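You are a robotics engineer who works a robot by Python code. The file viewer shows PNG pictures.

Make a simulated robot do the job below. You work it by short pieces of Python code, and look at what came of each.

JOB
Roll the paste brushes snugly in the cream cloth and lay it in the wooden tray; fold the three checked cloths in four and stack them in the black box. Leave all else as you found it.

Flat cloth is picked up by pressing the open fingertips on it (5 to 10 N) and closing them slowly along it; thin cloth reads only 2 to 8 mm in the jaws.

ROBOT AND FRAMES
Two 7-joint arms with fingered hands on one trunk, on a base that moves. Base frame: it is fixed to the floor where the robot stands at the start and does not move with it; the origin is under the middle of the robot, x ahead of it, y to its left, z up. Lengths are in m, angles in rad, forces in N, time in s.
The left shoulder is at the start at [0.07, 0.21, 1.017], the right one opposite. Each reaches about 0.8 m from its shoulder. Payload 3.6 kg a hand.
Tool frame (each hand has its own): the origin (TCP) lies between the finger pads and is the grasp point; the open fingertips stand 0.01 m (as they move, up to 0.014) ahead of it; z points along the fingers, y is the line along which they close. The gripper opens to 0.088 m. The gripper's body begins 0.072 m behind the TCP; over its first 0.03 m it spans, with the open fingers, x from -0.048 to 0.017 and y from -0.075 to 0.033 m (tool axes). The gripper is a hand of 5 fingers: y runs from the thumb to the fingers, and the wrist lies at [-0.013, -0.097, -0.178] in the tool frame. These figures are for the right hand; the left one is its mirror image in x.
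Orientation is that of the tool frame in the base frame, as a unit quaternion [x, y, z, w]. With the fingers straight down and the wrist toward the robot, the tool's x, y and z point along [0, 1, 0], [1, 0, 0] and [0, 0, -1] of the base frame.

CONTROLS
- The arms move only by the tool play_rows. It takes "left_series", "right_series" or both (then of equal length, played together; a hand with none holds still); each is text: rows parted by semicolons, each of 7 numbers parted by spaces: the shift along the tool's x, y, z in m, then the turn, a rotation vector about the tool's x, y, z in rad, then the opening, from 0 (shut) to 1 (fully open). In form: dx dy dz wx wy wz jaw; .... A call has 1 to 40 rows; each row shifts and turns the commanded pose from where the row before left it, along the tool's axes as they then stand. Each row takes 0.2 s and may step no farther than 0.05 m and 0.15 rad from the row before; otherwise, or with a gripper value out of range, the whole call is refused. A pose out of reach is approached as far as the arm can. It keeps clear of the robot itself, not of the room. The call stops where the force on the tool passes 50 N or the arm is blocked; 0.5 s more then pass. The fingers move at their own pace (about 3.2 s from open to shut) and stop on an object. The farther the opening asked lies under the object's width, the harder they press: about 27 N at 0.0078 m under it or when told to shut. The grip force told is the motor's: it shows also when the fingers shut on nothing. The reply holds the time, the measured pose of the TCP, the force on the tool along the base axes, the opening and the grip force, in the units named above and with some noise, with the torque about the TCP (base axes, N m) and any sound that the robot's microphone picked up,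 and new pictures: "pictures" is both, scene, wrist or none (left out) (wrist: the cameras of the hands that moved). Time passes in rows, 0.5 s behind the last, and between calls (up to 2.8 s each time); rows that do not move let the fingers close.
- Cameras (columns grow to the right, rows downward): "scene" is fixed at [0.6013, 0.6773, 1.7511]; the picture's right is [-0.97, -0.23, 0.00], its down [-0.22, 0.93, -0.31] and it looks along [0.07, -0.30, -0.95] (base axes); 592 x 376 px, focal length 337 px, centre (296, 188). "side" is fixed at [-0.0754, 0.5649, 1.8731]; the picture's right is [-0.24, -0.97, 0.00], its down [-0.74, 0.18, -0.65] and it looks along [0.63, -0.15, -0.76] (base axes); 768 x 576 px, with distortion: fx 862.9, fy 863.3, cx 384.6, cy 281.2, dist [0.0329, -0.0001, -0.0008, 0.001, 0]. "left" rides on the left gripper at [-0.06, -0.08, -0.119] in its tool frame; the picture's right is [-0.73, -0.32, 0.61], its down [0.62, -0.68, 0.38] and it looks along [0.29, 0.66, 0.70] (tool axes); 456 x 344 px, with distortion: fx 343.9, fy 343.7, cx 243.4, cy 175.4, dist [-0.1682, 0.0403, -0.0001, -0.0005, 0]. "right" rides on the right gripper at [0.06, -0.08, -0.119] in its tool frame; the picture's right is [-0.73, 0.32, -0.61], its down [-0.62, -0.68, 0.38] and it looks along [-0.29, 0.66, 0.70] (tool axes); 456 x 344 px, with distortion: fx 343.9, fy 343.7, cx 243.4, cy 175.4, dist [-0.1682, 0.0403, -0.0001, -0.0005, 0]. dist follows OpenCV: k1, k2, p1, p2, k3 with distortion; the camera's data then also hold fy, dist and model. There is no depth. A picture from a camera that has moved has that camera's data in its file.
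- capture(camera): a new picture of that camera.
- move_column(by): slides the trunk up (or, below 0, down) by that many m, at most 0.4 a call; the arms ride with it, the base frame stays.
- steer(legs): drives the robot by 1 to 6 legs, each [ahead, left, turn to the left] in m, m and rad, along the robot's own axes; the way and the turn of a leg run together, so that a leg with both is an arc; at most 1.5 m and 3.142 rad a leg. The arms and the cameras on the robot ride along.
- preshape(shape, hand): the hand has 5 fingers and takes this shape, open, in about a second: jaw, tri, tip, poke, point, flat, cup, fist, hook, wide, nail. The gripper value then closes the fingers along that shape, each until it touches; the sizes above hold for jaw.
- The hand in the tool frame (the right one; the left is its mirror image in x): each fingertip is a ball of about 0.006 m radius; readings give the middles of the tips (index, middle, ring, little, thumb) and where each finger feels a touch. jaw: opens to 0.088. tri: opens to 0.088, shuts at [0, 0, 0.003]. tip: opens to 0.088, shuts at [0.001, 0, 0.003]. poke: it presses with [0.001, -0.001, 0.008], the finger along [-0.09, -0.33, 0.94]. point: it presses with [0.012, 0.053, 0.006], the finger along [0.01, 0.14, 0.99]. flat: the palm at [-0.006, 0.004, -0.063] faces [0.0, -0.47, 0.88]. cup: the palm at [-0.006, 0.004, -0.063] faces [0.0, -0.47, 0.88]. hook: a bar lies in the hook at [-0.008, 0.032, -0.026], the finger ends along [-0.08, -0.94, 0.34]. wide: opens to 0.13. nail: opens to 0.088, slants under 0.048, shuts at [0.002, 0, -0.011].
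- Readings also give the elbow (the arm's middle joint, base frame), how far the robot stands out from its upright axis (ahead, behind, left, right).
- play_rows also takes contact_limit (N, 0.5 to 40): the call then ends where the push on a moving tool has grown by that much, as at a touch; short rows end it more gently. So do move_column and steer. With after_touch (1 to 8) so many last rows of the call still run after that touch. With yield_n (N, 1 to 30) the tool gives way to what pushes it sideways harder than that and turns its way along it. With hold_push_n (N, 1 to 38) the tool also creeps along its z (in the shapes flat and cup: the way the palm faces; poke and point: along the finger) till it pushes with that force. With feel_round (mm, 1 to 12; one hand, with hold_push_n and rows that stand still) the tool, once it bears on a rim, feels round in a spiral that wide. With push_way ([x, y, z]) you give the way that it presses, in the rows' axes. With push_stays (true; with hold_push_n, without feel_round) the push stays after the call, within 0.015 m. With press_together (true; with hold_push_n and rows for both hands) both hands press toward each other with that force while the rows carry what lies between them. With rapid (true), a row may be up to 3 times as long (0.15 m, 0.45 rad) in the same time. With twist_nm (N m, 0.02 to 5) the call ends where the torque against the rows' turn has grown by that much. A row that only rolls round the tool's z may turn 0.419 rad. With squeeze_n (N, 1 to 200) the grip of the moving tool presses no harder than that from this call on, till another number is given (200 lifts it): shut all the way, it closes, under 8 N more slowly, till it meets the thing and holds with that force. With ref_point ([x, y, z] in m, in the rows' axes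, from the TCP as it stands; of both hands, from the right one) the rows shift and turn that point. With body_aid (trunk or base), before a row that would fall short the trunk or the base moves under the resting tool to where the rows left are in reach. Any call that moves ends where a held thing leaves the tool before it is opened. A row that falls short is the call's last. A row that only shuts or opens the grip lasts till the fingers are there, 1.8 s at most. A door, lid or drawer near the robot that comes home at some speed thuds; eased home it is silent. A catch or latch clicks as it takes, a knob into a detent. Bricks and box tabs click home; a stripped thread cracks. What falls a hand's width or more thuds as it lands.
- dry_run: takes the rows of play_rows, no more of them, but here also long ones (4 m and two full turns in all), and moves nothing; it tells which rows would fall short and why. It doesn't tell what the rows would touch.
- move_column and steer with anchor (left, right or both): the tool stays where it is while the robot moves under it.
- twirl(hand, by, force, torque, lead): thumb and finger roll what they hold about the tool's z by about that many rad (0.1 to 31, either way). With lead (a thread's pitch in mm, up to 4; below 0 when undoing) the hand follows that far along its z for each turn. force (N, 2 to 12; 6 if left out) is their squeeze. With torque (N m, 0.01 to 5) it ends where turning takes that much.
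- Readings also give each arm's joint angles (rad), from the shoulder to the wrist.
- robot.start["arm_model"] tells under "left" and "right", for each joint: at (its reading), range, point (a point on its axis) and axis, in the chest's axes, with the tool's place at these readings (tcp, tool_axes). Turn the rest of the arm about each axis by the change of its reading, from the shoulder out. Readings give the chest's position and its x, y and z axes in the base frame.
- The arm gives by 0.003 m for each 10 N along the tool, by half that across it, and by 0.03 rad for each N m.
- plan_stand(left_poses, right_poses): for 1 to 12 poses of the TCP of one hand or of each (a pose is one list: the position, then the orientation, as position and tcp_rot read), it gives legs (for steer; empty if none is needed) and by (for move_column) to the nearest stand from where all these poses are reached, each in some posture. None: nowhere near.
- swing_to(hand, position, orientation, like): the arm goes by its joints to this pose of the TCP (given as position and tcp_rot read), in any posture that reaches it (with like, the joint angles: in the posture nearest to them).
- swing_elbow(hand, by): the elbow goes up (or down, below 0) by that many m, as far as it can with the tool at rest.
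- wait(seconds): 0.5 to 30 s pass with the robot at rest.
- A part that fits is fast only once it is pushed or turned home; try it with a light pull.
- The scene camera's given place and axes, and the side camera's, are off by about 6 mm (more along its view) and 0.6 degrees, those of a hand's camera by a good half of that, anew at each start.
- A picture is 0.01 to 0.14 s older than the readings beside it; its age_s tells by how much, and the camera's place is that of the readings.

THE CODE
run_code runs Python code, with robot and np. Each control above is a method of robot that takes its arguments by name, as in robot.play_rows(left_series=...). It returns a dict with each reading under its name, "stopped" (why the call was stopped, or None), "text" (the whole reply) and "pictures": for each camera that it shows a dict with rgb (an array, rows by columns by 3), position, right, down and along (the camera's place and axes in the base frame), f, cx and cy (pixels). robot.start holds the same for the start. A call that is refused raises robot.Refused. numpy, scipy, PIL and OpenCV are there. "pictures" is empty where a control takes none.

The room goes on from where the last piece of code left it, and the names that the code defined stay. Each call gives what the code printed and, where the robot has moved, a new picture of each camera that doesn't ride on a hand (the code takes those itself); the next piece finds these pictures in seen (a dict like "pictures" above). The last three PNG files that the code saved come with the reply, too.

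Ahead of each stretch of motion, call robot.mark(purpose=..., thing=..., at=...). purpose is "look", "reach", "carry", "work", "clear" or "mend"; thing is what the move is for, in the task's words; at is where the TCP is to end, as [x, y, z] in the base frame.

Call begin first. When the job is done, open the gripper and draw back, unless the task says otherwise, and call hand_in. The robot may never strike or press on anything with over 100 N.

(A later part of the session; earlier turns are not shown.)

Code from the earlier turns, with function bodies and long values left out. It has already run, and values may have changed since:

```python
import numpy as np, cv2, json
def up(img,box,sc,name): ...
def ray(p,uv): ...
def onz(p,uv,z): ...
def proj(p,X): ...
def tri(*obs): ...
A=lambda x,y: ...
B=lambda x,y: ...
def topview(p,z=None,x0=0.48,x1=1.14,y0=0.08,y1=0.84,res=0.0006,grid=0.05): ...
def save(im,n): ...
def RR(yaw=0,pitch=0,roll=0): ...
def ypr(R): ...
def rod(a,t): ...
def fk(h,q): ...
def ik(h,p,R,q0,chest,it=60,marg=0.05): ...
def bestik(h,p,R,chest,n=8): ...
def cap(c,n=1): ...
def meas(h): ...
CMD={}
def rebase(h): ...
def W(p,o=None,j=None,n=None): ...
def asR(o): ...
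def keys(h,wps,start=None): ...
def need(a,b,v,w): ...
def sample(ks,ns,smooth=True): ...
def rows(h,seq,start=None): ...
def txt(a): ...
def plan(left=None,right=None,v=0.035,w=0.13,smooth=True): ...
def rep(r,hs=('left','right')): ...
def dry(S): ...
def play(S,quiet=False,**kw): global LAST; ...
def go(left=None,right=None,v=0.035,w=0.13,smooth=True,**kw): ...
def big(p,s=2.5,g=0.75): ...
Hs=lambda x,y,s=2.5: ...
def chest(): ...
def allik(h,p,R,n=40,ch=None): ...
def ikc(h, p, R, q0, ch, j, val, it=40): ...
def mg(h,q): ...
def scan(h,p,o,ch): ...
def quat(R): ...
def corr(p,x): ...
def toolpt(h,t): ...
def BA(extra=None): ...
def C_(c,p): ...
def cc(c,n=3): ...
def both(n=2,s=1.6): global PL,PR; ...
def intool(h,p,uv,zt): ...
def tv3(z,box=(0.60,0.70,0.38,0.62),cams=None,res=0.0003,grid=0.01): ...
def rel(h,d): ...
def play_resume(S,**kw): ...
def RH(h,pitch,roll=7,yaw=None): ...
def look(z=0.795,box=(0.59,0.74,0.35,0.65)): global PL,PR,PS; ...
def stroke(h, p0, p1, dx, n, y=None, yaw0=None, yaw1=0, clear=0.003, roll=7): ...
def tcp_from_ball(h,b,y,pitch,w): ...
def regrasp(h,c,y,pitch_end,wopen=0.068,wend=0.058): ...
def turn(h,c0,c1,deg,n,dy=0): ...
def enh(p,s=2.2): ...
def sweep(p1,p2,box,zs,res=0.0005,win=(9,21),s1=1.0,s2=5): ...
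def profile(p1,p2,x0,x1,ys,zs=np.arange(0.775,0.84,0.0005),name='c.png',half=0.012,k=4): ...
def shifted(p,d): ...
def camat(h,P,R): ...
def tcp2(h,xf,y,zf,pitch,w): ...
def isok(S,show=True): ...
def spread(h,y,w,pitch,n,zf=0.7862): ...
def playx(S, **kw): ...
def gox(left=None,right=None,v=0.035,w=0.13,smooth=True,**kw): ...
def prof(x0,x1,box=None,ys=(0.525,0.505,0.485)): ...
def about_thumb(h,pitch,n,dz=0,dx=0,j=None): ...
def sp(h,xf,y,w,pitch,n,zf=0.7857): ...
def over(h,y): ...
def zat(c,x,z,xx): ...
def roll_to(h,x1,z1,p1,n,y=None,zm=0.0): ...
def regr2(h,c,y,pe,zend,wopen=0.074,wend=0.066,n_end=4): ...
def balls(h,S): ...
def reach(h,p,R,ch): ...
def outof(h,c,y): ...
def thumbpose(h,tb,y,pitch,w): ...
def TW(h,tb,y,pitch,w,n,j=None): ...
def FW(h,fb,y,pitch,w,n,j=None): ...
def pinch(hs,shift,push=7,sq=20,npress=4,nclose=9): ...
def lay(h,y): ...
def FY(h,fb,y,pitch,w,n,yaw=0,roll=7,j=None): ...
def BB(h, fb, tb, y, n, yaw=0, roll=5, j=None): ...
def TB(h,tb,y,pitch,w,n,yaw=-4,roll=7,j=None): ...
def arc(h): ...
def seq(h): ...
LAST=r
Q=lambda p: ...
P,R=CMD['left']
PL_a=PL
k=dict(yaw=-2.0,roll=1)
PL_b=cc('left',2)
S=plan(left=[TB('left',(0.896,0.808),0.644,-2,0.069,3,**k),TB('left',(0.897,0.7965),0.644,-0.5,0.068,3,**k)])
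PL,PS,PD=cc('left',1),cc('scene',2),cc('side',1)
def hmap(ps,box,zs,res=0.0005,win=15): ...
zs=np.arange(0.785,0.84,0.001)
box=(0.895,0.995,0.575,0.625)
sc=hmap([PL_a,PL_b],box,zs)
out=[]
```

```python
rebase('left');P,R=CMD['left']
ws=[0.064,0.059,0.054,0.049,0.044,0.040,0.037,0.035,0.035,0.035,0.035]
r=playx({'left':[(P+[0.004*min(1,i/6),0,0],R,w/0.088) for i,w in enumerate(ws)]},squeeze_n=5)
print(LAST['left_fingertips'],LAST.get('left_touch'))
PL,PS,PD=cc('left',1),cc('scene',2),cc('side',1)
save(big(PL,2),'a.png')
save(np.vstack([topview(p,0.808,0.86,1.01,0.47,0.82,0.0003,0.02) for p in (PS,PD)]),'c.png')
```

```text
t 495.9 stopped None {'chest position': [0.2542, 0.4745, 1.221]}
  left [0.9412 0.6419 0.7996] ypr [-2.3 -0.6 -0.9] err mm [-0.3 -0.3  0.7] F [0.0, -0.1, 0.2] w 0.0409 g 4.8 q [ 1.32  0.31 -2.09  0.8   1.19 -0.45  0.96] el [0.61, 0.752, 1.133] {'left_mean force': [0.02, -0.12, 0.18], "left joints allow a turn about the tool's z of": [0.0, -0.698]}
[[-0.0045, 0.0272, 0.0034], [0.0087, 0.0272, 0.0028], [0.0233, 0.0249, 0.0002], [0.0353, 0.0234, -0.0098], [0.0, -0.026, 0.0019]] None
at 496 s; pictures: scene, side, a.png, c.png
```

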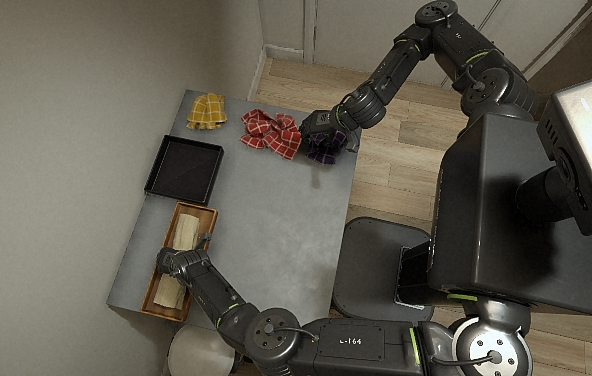

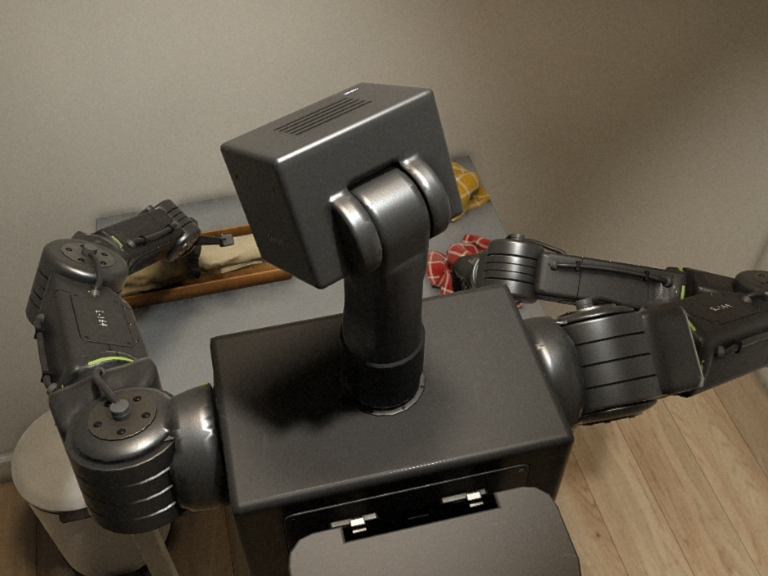

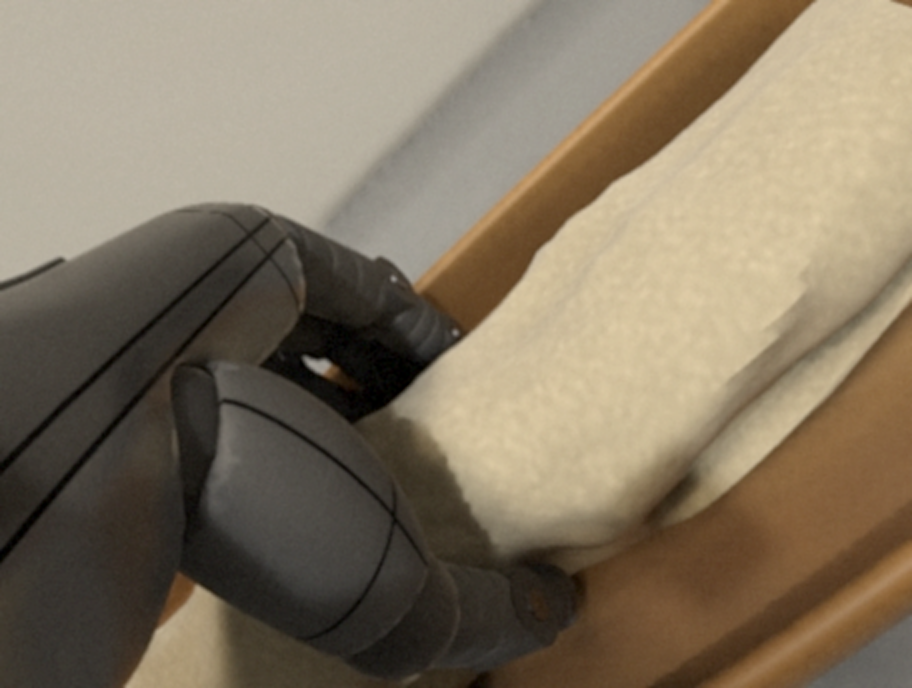

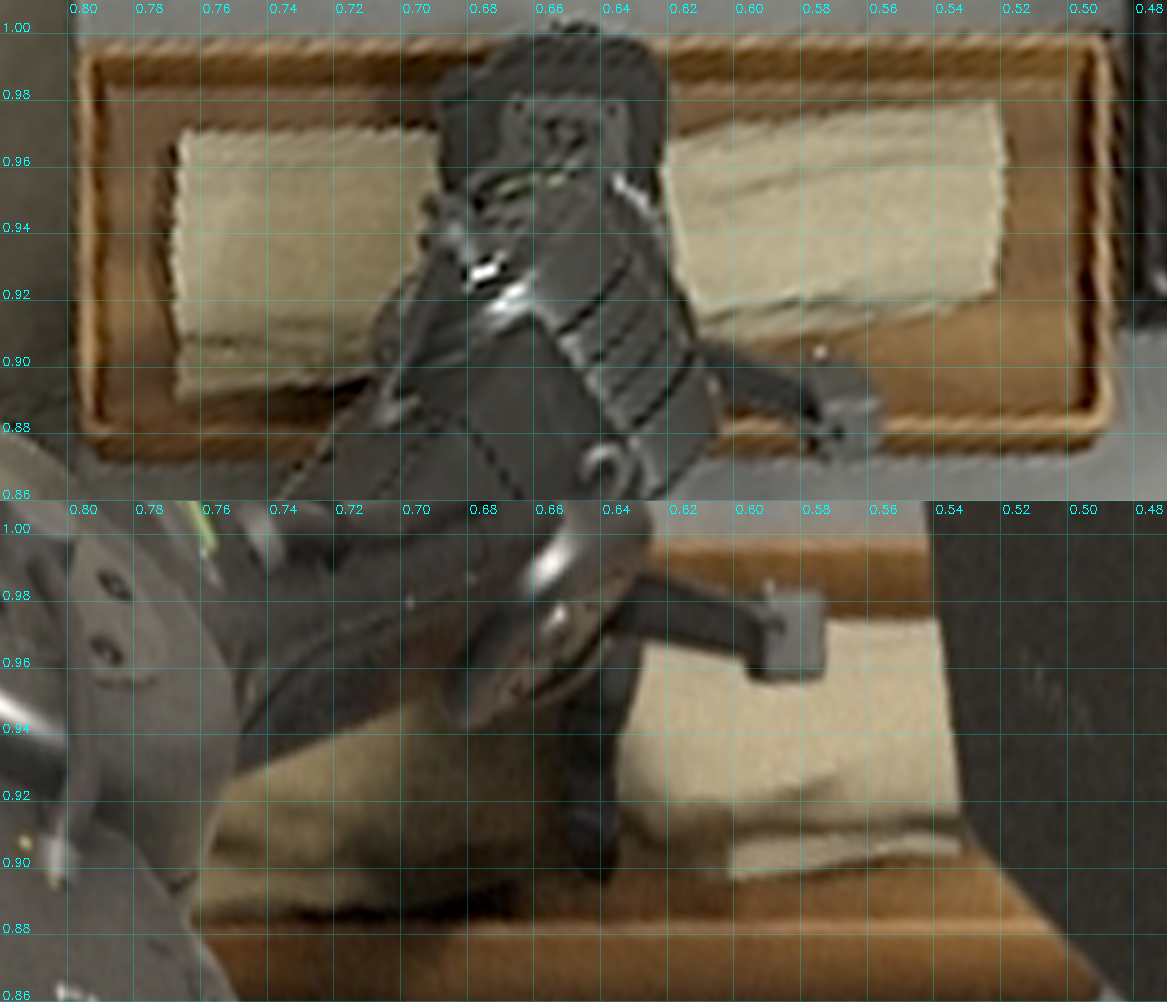

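```python
for bx in (0.254,0.28,0.304):
  for cz in (1.28,1.22,1.16,1.10):
    c=np.array([bx,0.4746,cz])
    L=[reach('left',np.array(p),RH('left',pt,0,yw),c) for p,pt,yw in [((1.04,0.642,0.86),-8,-2),((1.03,0.642,0.83),-8,-2),((1.03,0.642,0.83),-18,-2),((0.60,0.60,0.79),0,0),((0.58,0.60,0.79),-15,0),((0.65,0.58,1.0),-15,0)]]
    Rr=[reach('right',np.array(p),RH('right',pt,0,yw),c) for p,pt,yw in [((1.0,0.39,0.81),-10,0),((1.04,0.39,0.81),-25,0),((0.96,0.19,0.79),0,0),((0.61,0.17,0.80),0,0),((0.60,0.38,0.79),0,0),((0.65,0.35,1.0),-15,0)]]
    print(bx,cz,L,Rr)
```

```text
0.254 1.28 ['X48', 'X52', 'X43', '0.21/q4=2.0', '0.29/q4=2.0', 'X10'] ['X42', 'X66', 'X42', '0.51/q4=2.0', '0.25/q4=2.0', 'X20']
0.254 1.22 ['X38', 'X30', 'X14', '0.22/q4=2.2', '0.28/q4=2.2', 'X54'] ['X16', 'X38', 'X2', '0.32/q4=2.2', '0.22/q4=2.2', 'X62']
0.254 1.16 ['X12', 'X10', '0.47/q4=0.5', 'X17', '0.08/q4=2.4', 'X84'] ['0.44/q4=0.5', 'X11', '0.68/q4=0.7', '0.16/q4=2.4', 'X17', 'X97']
0.254 1.1 ['X3', '0.36/q4=0.4', '0.73/q4=0.8', 'X28', 'X78', 'X73'] ['0.56/q4=0.7', '0.47/q4=0.6', '0.75/q4=0.9', 'X7', 'X11', 'X84']
0.28 1.28 ['X27', 'X30', 'X19', '0.24/q4=2.1', '0.29/q4=2.0', 'X45'] ['X21', 'X45', 'X7', '0.46/q4=2.1', '0.26/q4=2.0', 'X57']
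0.28 1.22 ['X5', 'X6', '0.51/q4=0.5', '0.23/q4=2.3', '0.25/q4=2.3', 'X92'] ['0.45/q4=0.5', 'X13', '0.66/q4=0.7', '0.27/q4=2.2', '0.23/q4=2.2', 'X98']
0.28 1.16 ['0.56/q4=0.6', '0.59/q4=0.6', '0.77/q4=0.8', 'X43', 'X3', 'X133'] ['0.60/q4=0.8', '0.50/q4=0.6', '0.71/q4=1.0', '0.10/q4=2.4', 'X35', 'X149']
0.28 1.1 ['0.71/q4=0.8', '0.75/q4=0.8', '0.82/q4=1.0', 'X52', 'X107', 'X117'] ['0.59/q4=1.0', '0.62/q4=0.9', '0.73/q4=1.1', 'X46', 'X38', 'X130']
0.304 1.28 ['X5', 'X9', '0.33/q4=0.4', '0.25/q4=2.1', '0.29/q4=2.1', 'X78'] ['X2', 'X25', '0.57/q4=0.6', '0.42/q4=2.1', '0.27/q4=2.1', 'X92']
0.304 1.22 ['0.65/q4=0.7', '0.63/q4=0.7', '0.76/q4=0.8', '0.20/q4=2.3', '0.22/q4=2.3', 'X120'] ['0.59/q4=0.8', '0.46/q4=0.5', '0.65/q4=1.0', '0.22/q4=2.3', '0.23/q4=2.3', 'X132']
0.304 1.16 ['0.78/q4=0.9', '0.79/q4=0.9', '0.82/q4=1.1', 'X18', 'X17', 'X182'] ['0.63/q4=1.0', '0.62/q4=0.9', '0.71/q4=1.1', '0.05/q4=2.5', 'X1', 'X203']
0.304 1.1 ['0.66/q4=1.0', '0.70/q4=1.0', '0.74/q4=1.2', 'X72', 'X129', 'X157'] ['0.52/q4=1.2', '0.65/q4=1.1', '0.71/q4=1.3', 'X82', 'X61', 'X173']
at 496 s; pictures: none, as the robot has not moved
```

```python
CR=dict(pos=np.array([0.06,-0.08,-0.119]),right=np.array([-0.73,0.32,-0.61]),down=np.array([-0.62,-0.68,0.38]),along=np.array([-0.29,0.66,0.70]))
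c=np.array([0.304,0.4746,1.221])
res=[]
for yaw in (45,60,75,90):
  for pt in (-30,-20,-10):
    for x in (0.85,0.9,0.95,1.0):
      for y in (0.34,0.40):
        R=RR(yaw,pt,0);p=np.array([x,y,0.865])
        cam=dict(position=p+R@CR['pos'],right=R@CR['right'],down=R@CR['down'],along=R@CR['along'],f=343.9,cx=243.4,cy=175.4)
        uv=proj(cam,[(0.92,0.52,0.79),(0.98,0.52,0.79),(1.05,0.52,0.87),(0.92,0.52,0.88),(1.02,0.52,0.80)])
        ok=all(5<u<450 and 5<v<340 and (u<205 or v<105 or (u<250 and v<150)) for u,v in uv)
        if ok:
            rr=reach('right',p,R,c)
            if rr[0]!='X':print(yaw,pt,x,y,rr,cam['position'].round(2),uv.round(0).tolist())
```

```text
45 -30 0.85 0.34 0.85/q4=1.7 [0.72 0.29 0.93] [[116.0, 131.0], [162.0, 146.0], [246.0, 113.0], [179.0, 56.0], [191.0, 148.0]]
45 -30 0.9 0.34 1.07/q4=1.4 [0.77 0.29 0.93] [[65.0, 114.0], [125.0, 134.0], [223.0, 98.0], [133.0, 24.0], [161.0, 137.0]]
45 -30 0.95 0.4 0.97/q4=1.2 [0.82 0.35 0.93] [[15.0, 153.0], [102.0, 171.0], [226.0, 121.0], [104.0, 33.0], [150.0, 171.0]]
45 -20 0.85 0.34 0.60/q4=1.7 [0.73 0.3  0.95] [[140.0, 103.0], [187.0, 118.0], [275.0, 84.0], [202.0, 27.0], [217.0, 119.0]]
45 -20 0.95 0.4 0.51/q4=1.2 [0.83 0.36 0.95] [[37.0, 133.0], [122.0, 147.0], [249.0, 98.0], [114.0, 17.0], [170.0, 147.0]]
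45 -10 0.9 0.4 0.42/q4=1.4 [0.79 0.37 0.97] [[130.0, 123.0], [193.0, 132.0], [306.0, 89.0], [202.0, 33.0], [232.0, 130.0]]
60 -30 0.95 0.34 0.72/q4=0.9 [0.83 0.26 0.93] [[61.0, 112.0], [127.0, 143.0], [235.0, 115.0], [129.0, 21.0], [168.0, 152.0]]
at 496 s; pictures: none, as the robot has not moved
```

```python
robot.mark(purpose='mend',thing='rolled brushes: stance for tucking the tail under',at=[0.941,0.642,0.800])
r=robot.steer(legs=[[0.05,0,0]],anchor='left');LAST=r;rep(r,['left','right']);print(r['robot x, y, heading']);rebase('left');rebase('right')
robot.mark(purpose='look',thing='end of the roll in the tray',at=[0.95,0.34,0.868])
S=plan(right=[W((0.83,0.30,0.92),RR(30,-15,0),0.036/0.088,6),W((0.95,0.34,0.868),RR(60,-30,0),0.036/0.088,6)])
print(isok(S))
if isok(S): r=play(S)
PR=cc('right',3)
im=cv2.resize(np.clip(255*(PR['rgb'][20:200,0:260]/255.)**0.7,0,255).astype('u1'),None,fx=5,fy=5,interpolation=cv2.INTER_CUBIC)
save(im,'a.png')
```

```text
t 497.8 stopped None {'chest position': [0.3037, 0.4745, 1.221]}
  left [0.9403 0.6423 0.7997] ypr [-2.3 -0.6 -0.9] err mm [-1.2  0.1  0.8] F [0.3, -0.2, -0.2] w 0.0407 g 5.0 q [ 1.36  0.48 -2.07  1.19  0.79 -0.56  1.34] el [0.647, 0.802, 1.147] {}
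  right [0.6894 0.2687 0.9301] ypr [-0.2 -0.1  0.1] err mm [49.5  0.2 -0.4] F [1.1, -0.1, -0.6] w 0.0363 g 0.0 q [ 0.54  1.14 -0.96  2.49  0.45 -1.41  1.23] el [0.459, -0.005, 1.101] {}
[0.303, 0.4747, -0.009]
True
t 500.8 stopped None {'chest position': [0.305, 0.4748, 1.221]}
  right [0.951  0.3402 0.8679] ypr [ 59.9 -30.3  -0. ] err mm [ 1.   0.2 -0.1] F [0.5, -0.1, 0.3] w 0.0363 g 0.0 q [ 0.84  0.48 -0.88  0.89  2.11 -0.8  -1.45] el [0.592, 0.14, 1.048] {"right joints allow a turn about the tool's z of": [0.524, -0.349]}
at 501 s; pictures: scene, side, a.png
```

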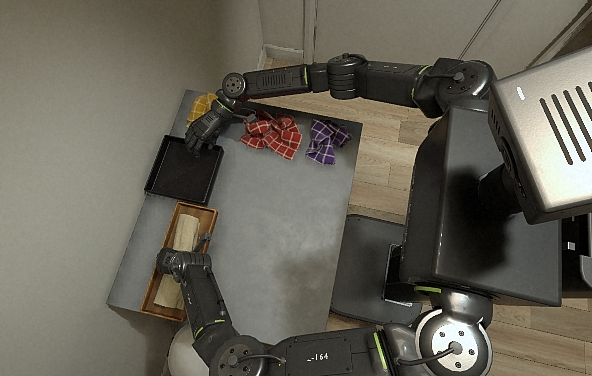

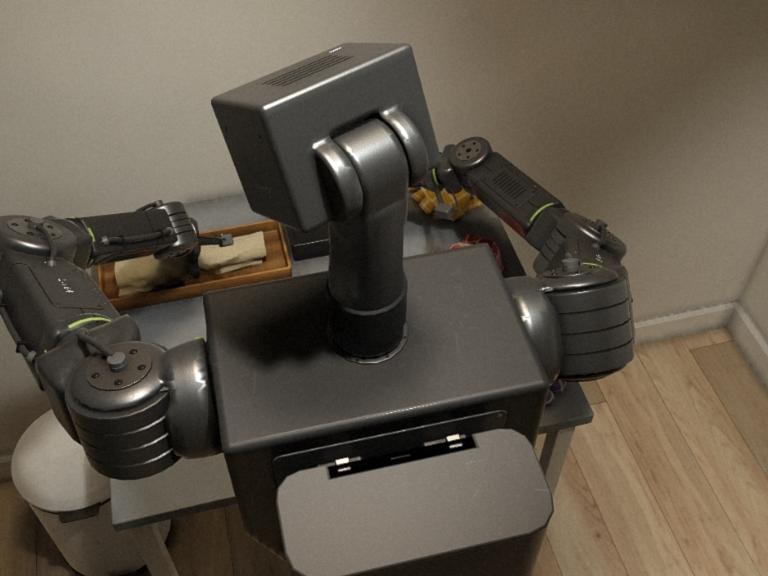

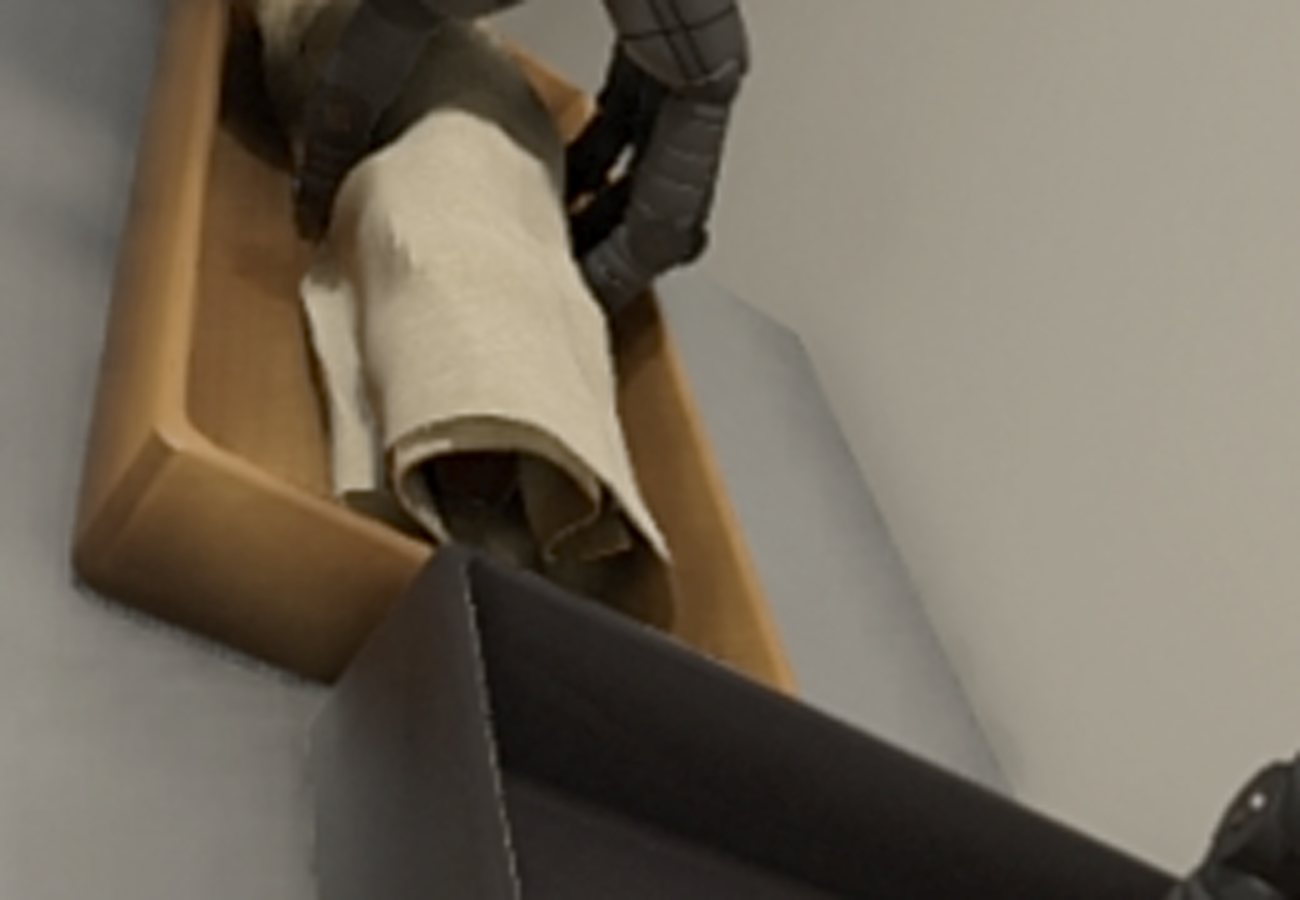

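```python
robot.mark(purpose='mend',thing='rolled brushes: free the tail and wipe it under',at=[1.0,0.642,0.872])
P,R=CMD['left'];j=0.030/0.088
S=plan(left=[W(P+[0,0,0.008],R,j,2),W(P+[0.008,0,0.048],R,j,5),W((0.985,0.642,0.873),RH('left',-2,1,-2.3),j,5)])
print(isok(S))
r=play(S)
def endview(n=2,crop=(0,200,0,300),s=4.5):
    global PR
    PR=cc('right',n);a,b,c,d=crop
    return cv2.resize(np.clip(255*(PR['rgb'][a:b,c:d]/255.)**0.7,0,255).astype('u1'),None,fx=s,fy=s,interpolation=cv2.INTER_CUBIC)
save(endview(1),'a.png');PL=cc('left',1);save(big(PL,2),'b.png')
```

```text
True
t 503.7 stopped None {'chest position': [0.3055, 0.4748, 1.2207]}
  left [0.9853 0.6417 0.8728] ypr [-2.3 -1.8 -0.9] err mm [ 0.3 -0.3 -0.2] F [-0.2, 0.0, -1.5] w 0.0405 g 4.3 q [ 1.5   0.46 -2.06  1.13  1.06 -0.59  1.11] el [0.657, 0.795, 1.186] {"left joints allow a turn about the tool's z of": [0.175, -1.222]}
at 504 s; pictures: scene, side, a.png, b.png
```

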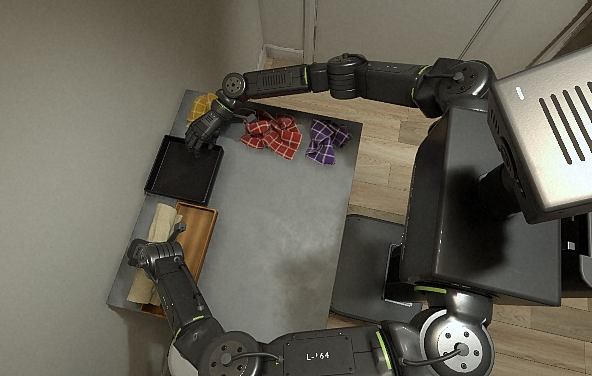

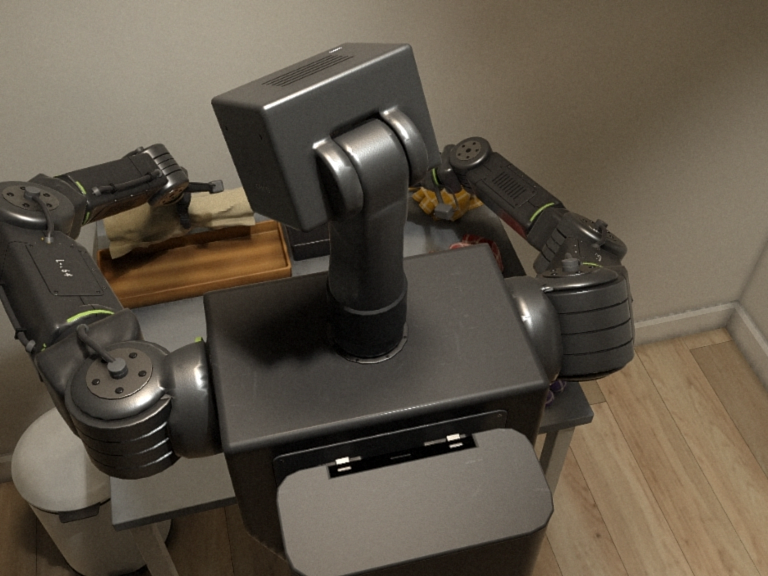

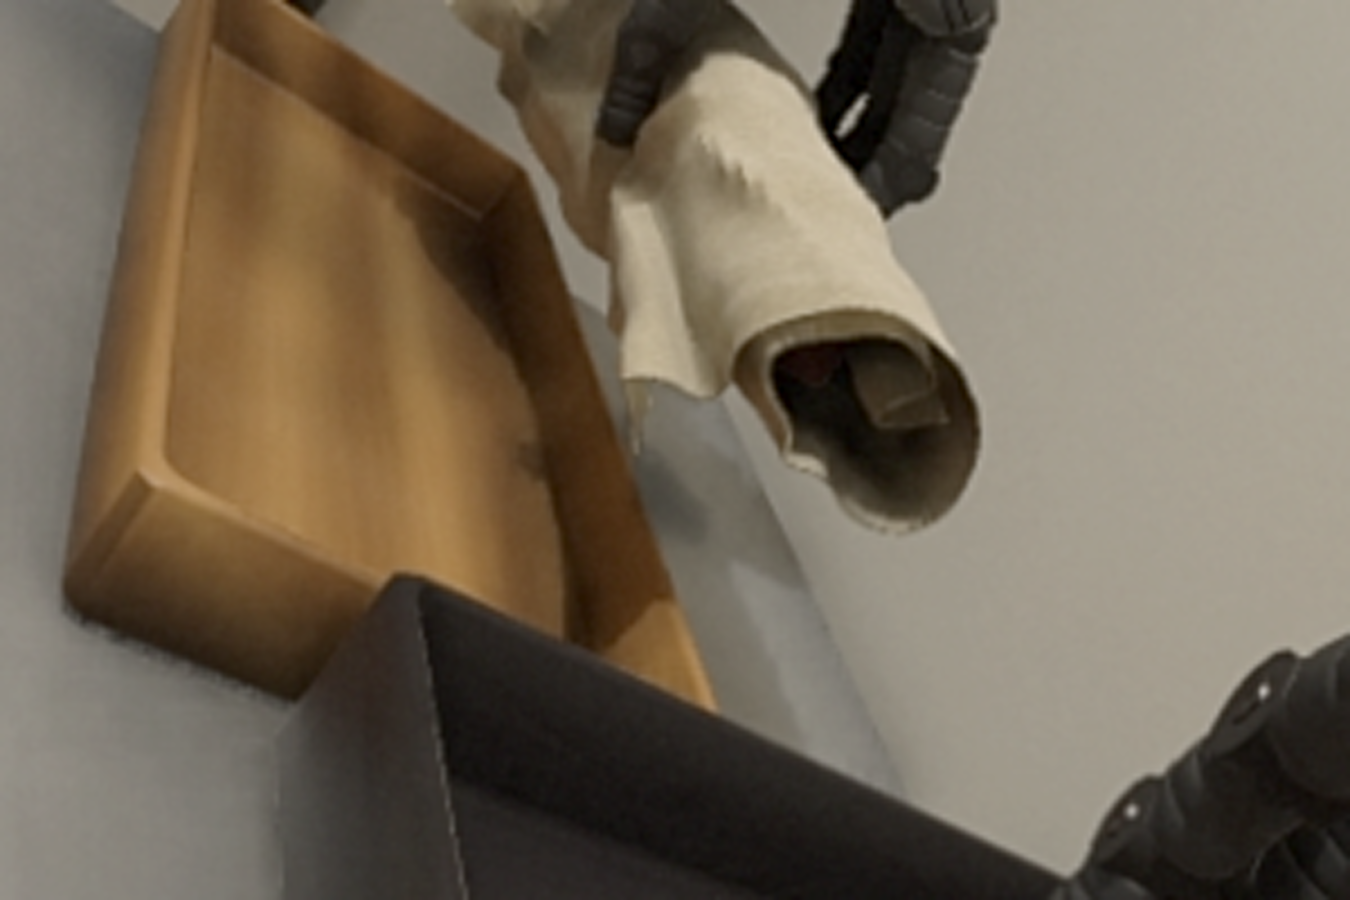

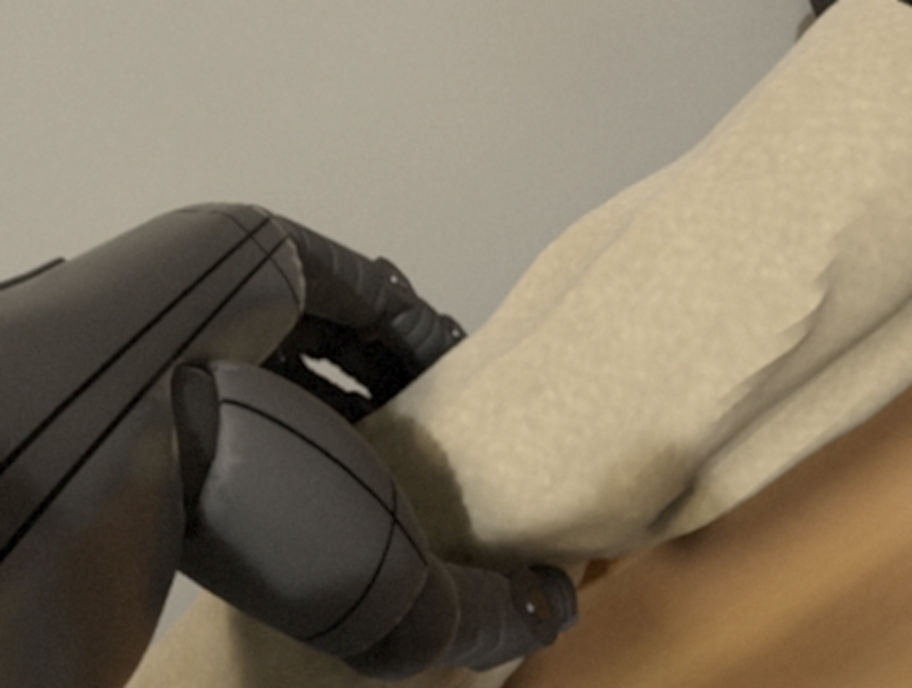

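```python
def sideview(p,y,x0,x1,z0,z1,res=0.0002,grid=0.01):
    xs=np.arange(x0,x1,res);zs=np.arange(z1,z0,-res);X,Z=np.meshgrid(xs,zs)
    uv=proj(p,np.stack([X,np.full_like(X,y),Z],-1).reshape(-1,3)).reshape(*X.shape,2).astype('f4')
    im=cv2.remap(p['rgb'],uv[...,0],uv[...,1],cv2.INTER_CUBIC);im=np.clip(255*(im/255.)**0.65,0,255).astype('u1');ov=im.copy()
    for x in np.arange(np.ceil(x0/grid-1e-6)*grid,x1,grid):
        c=int(round((x-x0)/res));cv2.line(ov,(c,0),(c,im.shape[0]),(0,255,255),1)
    for z in np.arange(np.ceil(z0/grid-1e-6)*grid,z1,grid):
        r_=int(round((z1-z)/res));cv2.line(ov,(0,r_),(im.shape[1],r_),(0,255,255),1)
    im=cv2.addWeighted(ov,.25,im,.75,0)
    for x in np.arange(np.ceil(x0/grid-1e-6)*grid,x1,grid):cv2.putText(im,'%.2f'%x,(int(round((x-x0)/res))+2,12),0,.4,(0,255,255),1)
    for z in np.arange(np.ceil(z0/grid-1e-6)*grid,z1,grid):cv2.putText(im,'%.2f'%z,(2,int(round((z1-z)/res))-2),0,.4,(0,255,255),1)
    return im
PR=cc('right',4);PS=cc('scene',3);PD=cc('side',2)
save(np.hstack([sideview(PR,0.521,0.91,1.05,0.80,0.93),sideview(PR,0.545,0.91,1.05,0.80,0.93)]),'a.png')
save(np.vstack([topview(p,0.872,0.91,1.04,0.49,0.80,0.0003,0.02) for p in (PS,PD)]),'c.png')
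```

```text
at 504 s; pictures: a.png, c.png
```

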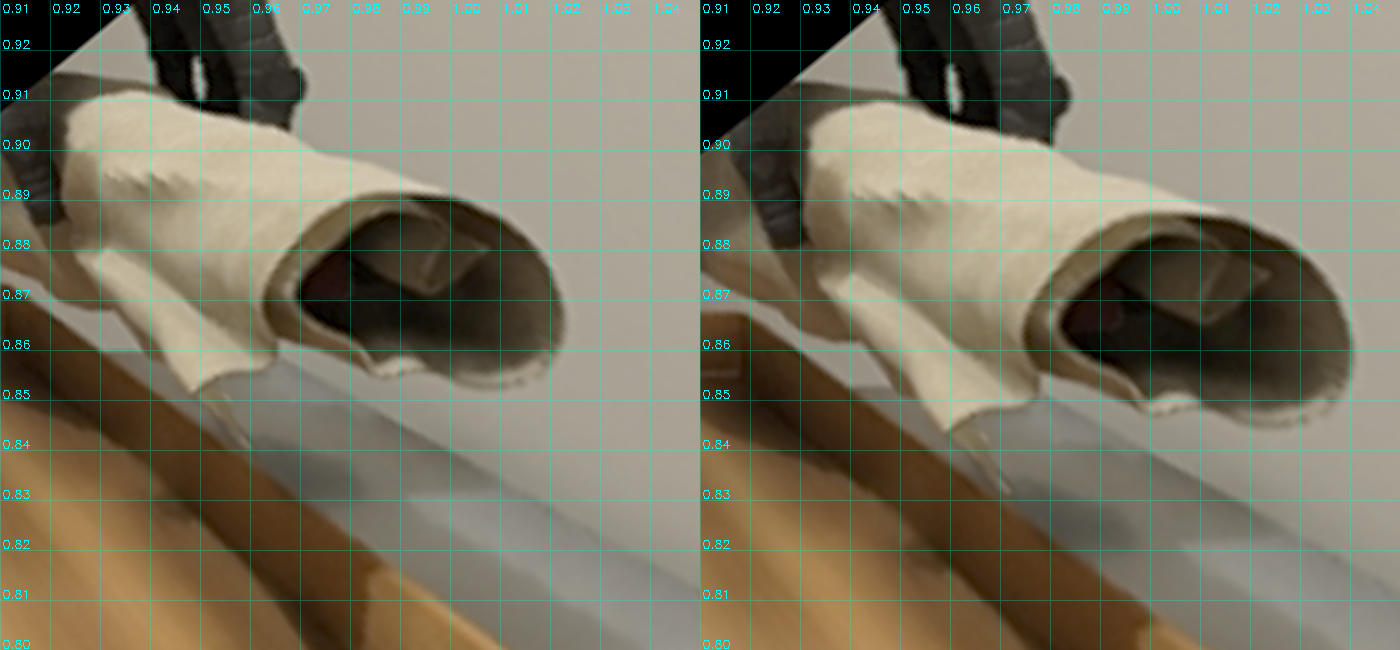

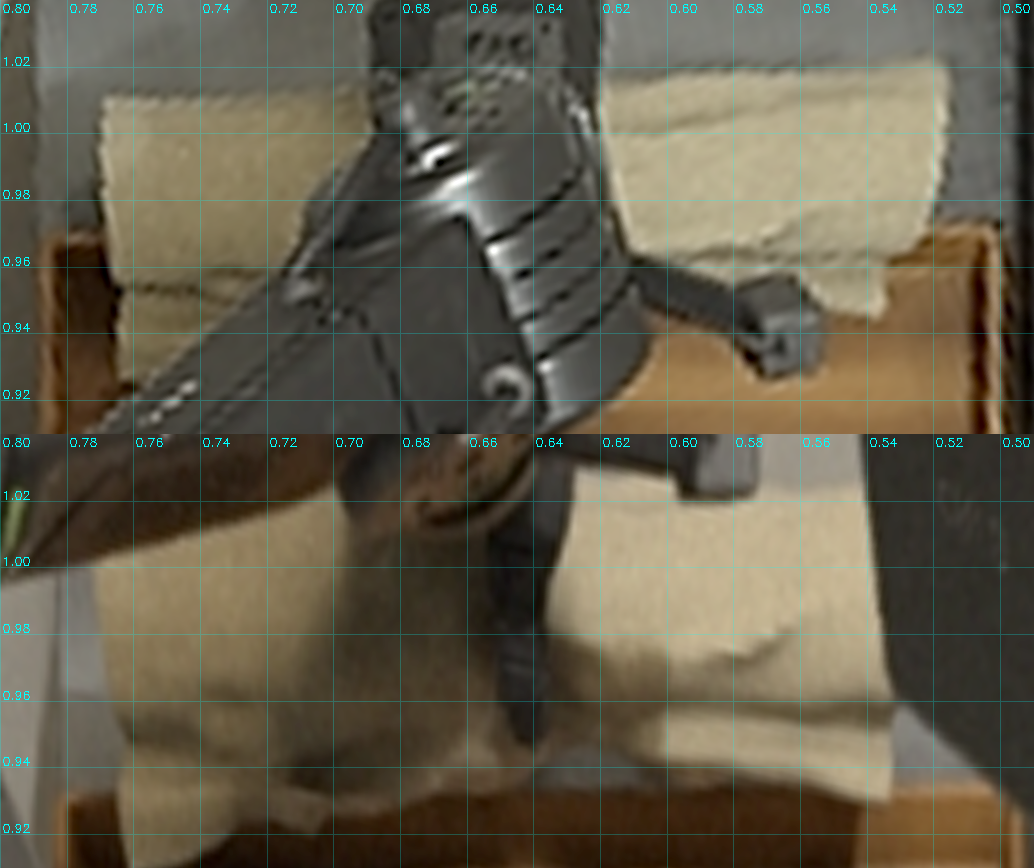

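```python
robot.mark(purpose='mend',thing='rolled brushes: wipe the tail under over the far rim',at=[0.99,0.642,0.829])
Q=lambda p:RH('left',p,1,-3.0)
S=plan(left=[W((1.035,0.642,0.868),Q(-5),j,4),W((1.059,0.642,0.845),Q(-7),j,3),W((1.056,0.642,0.816),Q(-7),j,3),W((1.040,0.642,0.831),Q(-7),j,3),W((1.015,0.642,0.833),Q(-7),j,3),W((0.990,0.642,0.832),Q(-7),j,3)])
print(isok(S))
if isok(S): r=play(S)
save(endview(2),'a.png');PL=cc('left',1);save(big(PL,2),'b.png')
PS=cc('scene',2);PD=cc('side',1)
save(np.vstack([topview(p,0.83,0.91,1.04,0.49,0.80,0.0003,0.02) for p in (PS,PD)]),'c.png')
```

```text
DRY: left hand would fall short: row 7, 8, 9 (row 7: the arm is stretched; short by 0.01 m and 0.017 rad; another posture of the arm reaches the last pose; with body_aid the robot looks for a place from which the rows are in reach)
False
DRY: left hand would fall short: row 7, 8, 9 (row 7: the arm is stretched; short by 0.01 m and 0.017 rad; another posture of the arm reaches the last pose; with body_aid the robot looks for a place from which the rows are in reach)
at 504 s; pictures: scene, side, a.png, b.png, c.png
```

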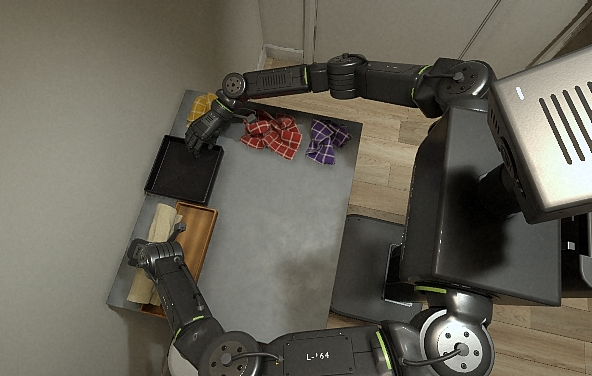

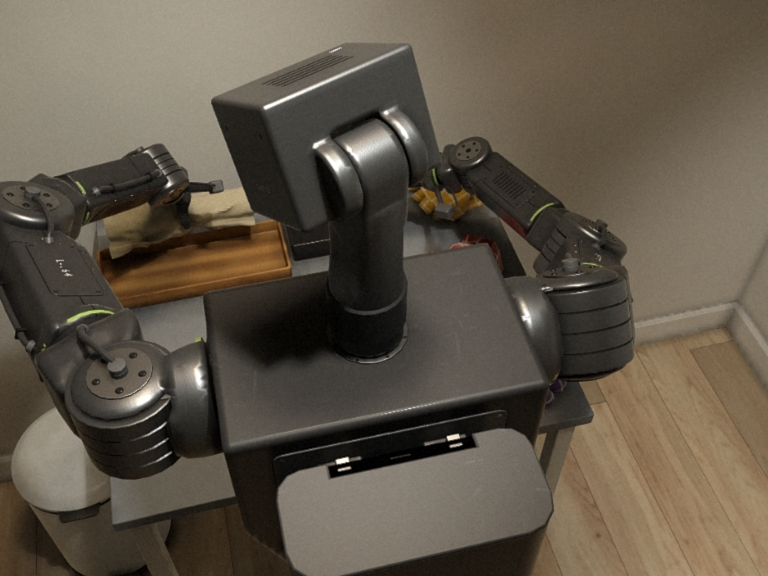

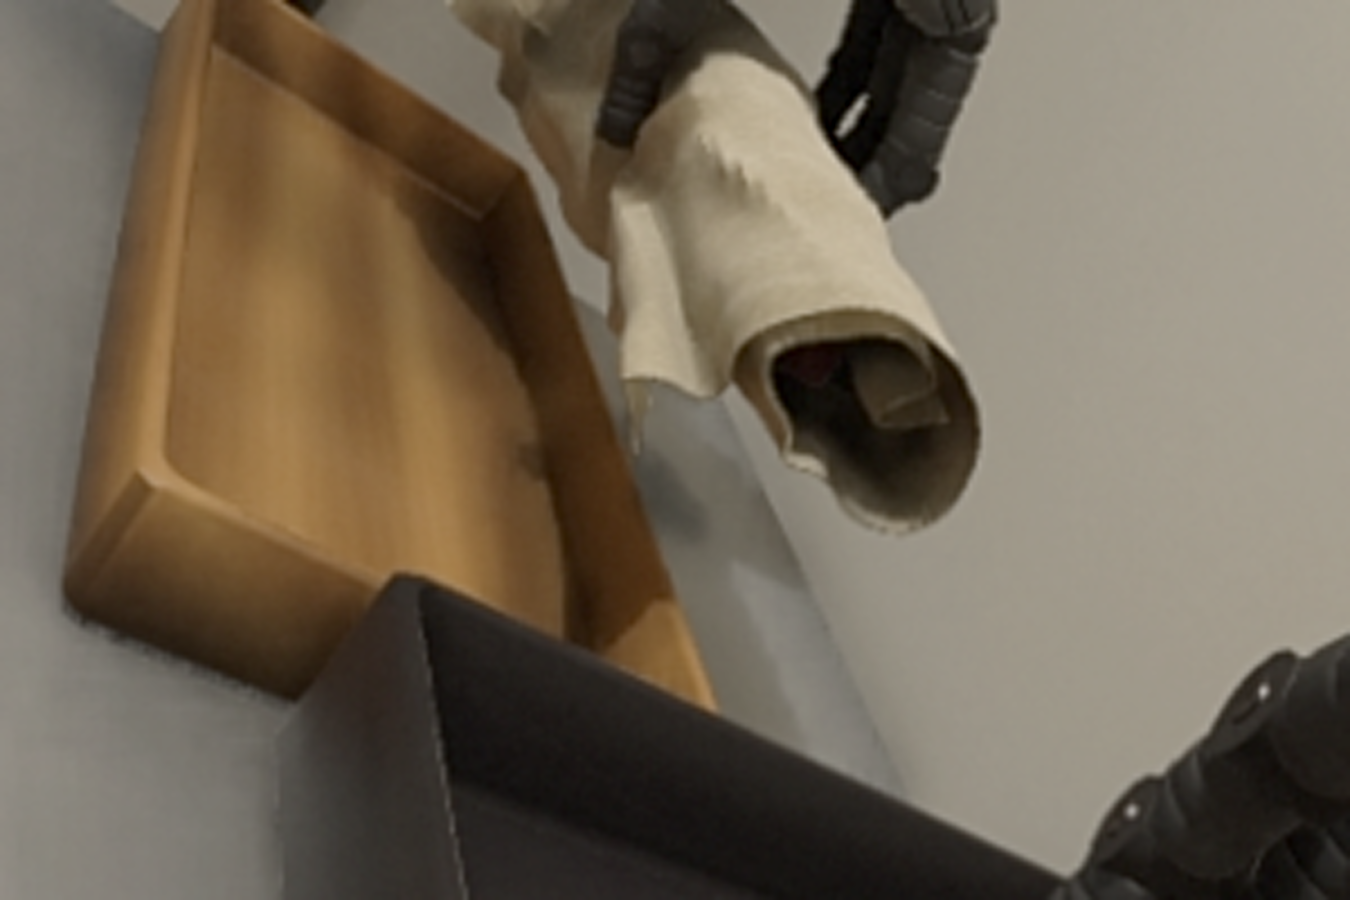

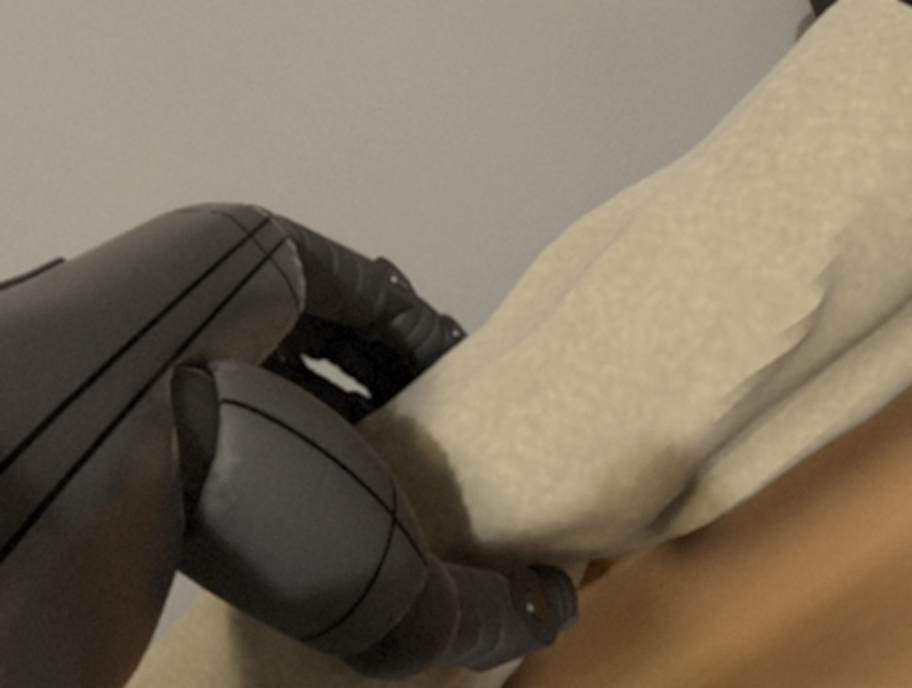

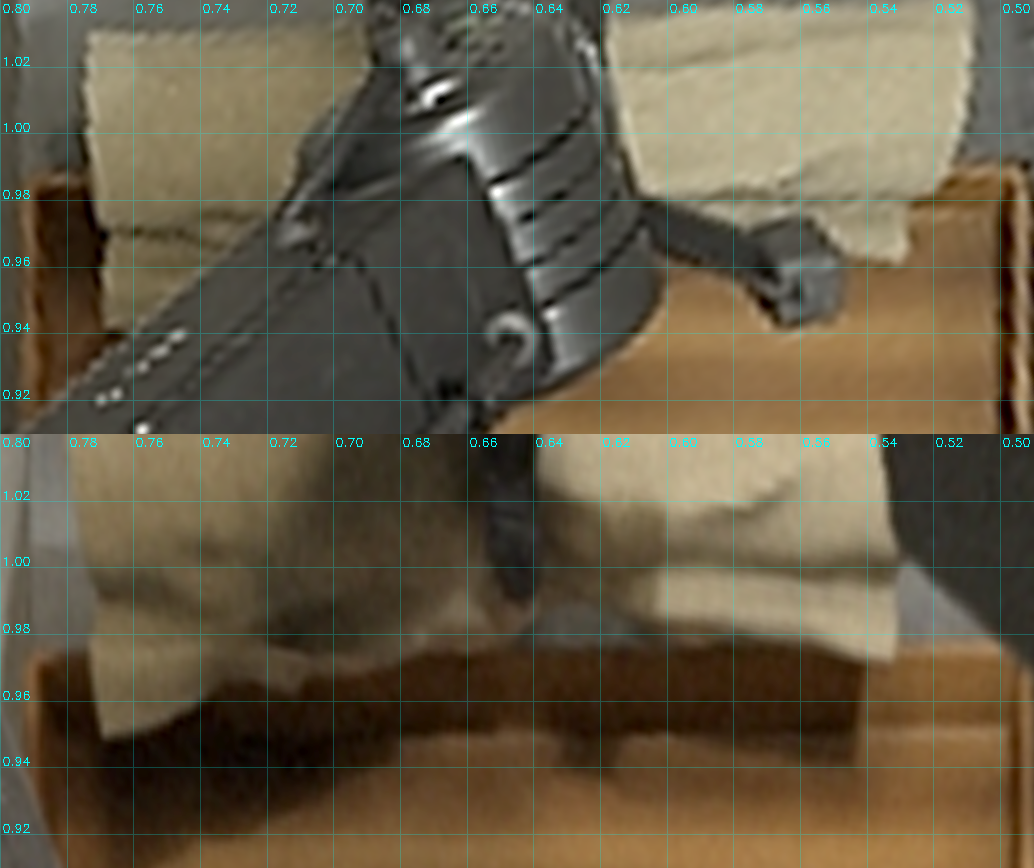

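```python
S=plan(left=[W((1.033,0.642,0.868),Q(-8),j,4),W((1.054,0.642,0.846),Q(-12),j,3),W((1.051,0.642,0.819),Q(-12),j,3),W((1.036,0.642,0.833),Q(-11),j,3),W((1.014,0.642,0.835),Q(-9),j,3),W((0.992,0.642,0.834),Q(-8),j,3)])
ok=isok(S);print(ok)
if ok:
    r=play(S)
    save(endview(2),'a.png');PL=cc('left',1);save(big(PL,2),'b.png')
    PS=cc('scene',2);PD=cc('side',1)
    save(np.vstack([topview(p,0.83,0.91,1.04,0.49,0.80,0.0003,0.02) for p in (PS,PD)]),'c.png')
```

```text
True
t 508.0 stopped None {'chest position': [0.3052, 0.4748, 1.2209]}
  left [0.9929 0.6421 0.8345] ypr [-2.8 -8.  -1.3] err mm [0.9 0.1 0.5] F [2.6, -0.1, 0.6] w 0.0384 g 5.6 q [ 1.36  0.44 -2.    1.06  0.73 -0.5   1.31] el [0.652, 0.791, 1.149] {"left joints allow a turn about the tool's z of": [0.175, -1.222]}
at 511 s; pictures: scene, side, a.png, b.png, c.png
```

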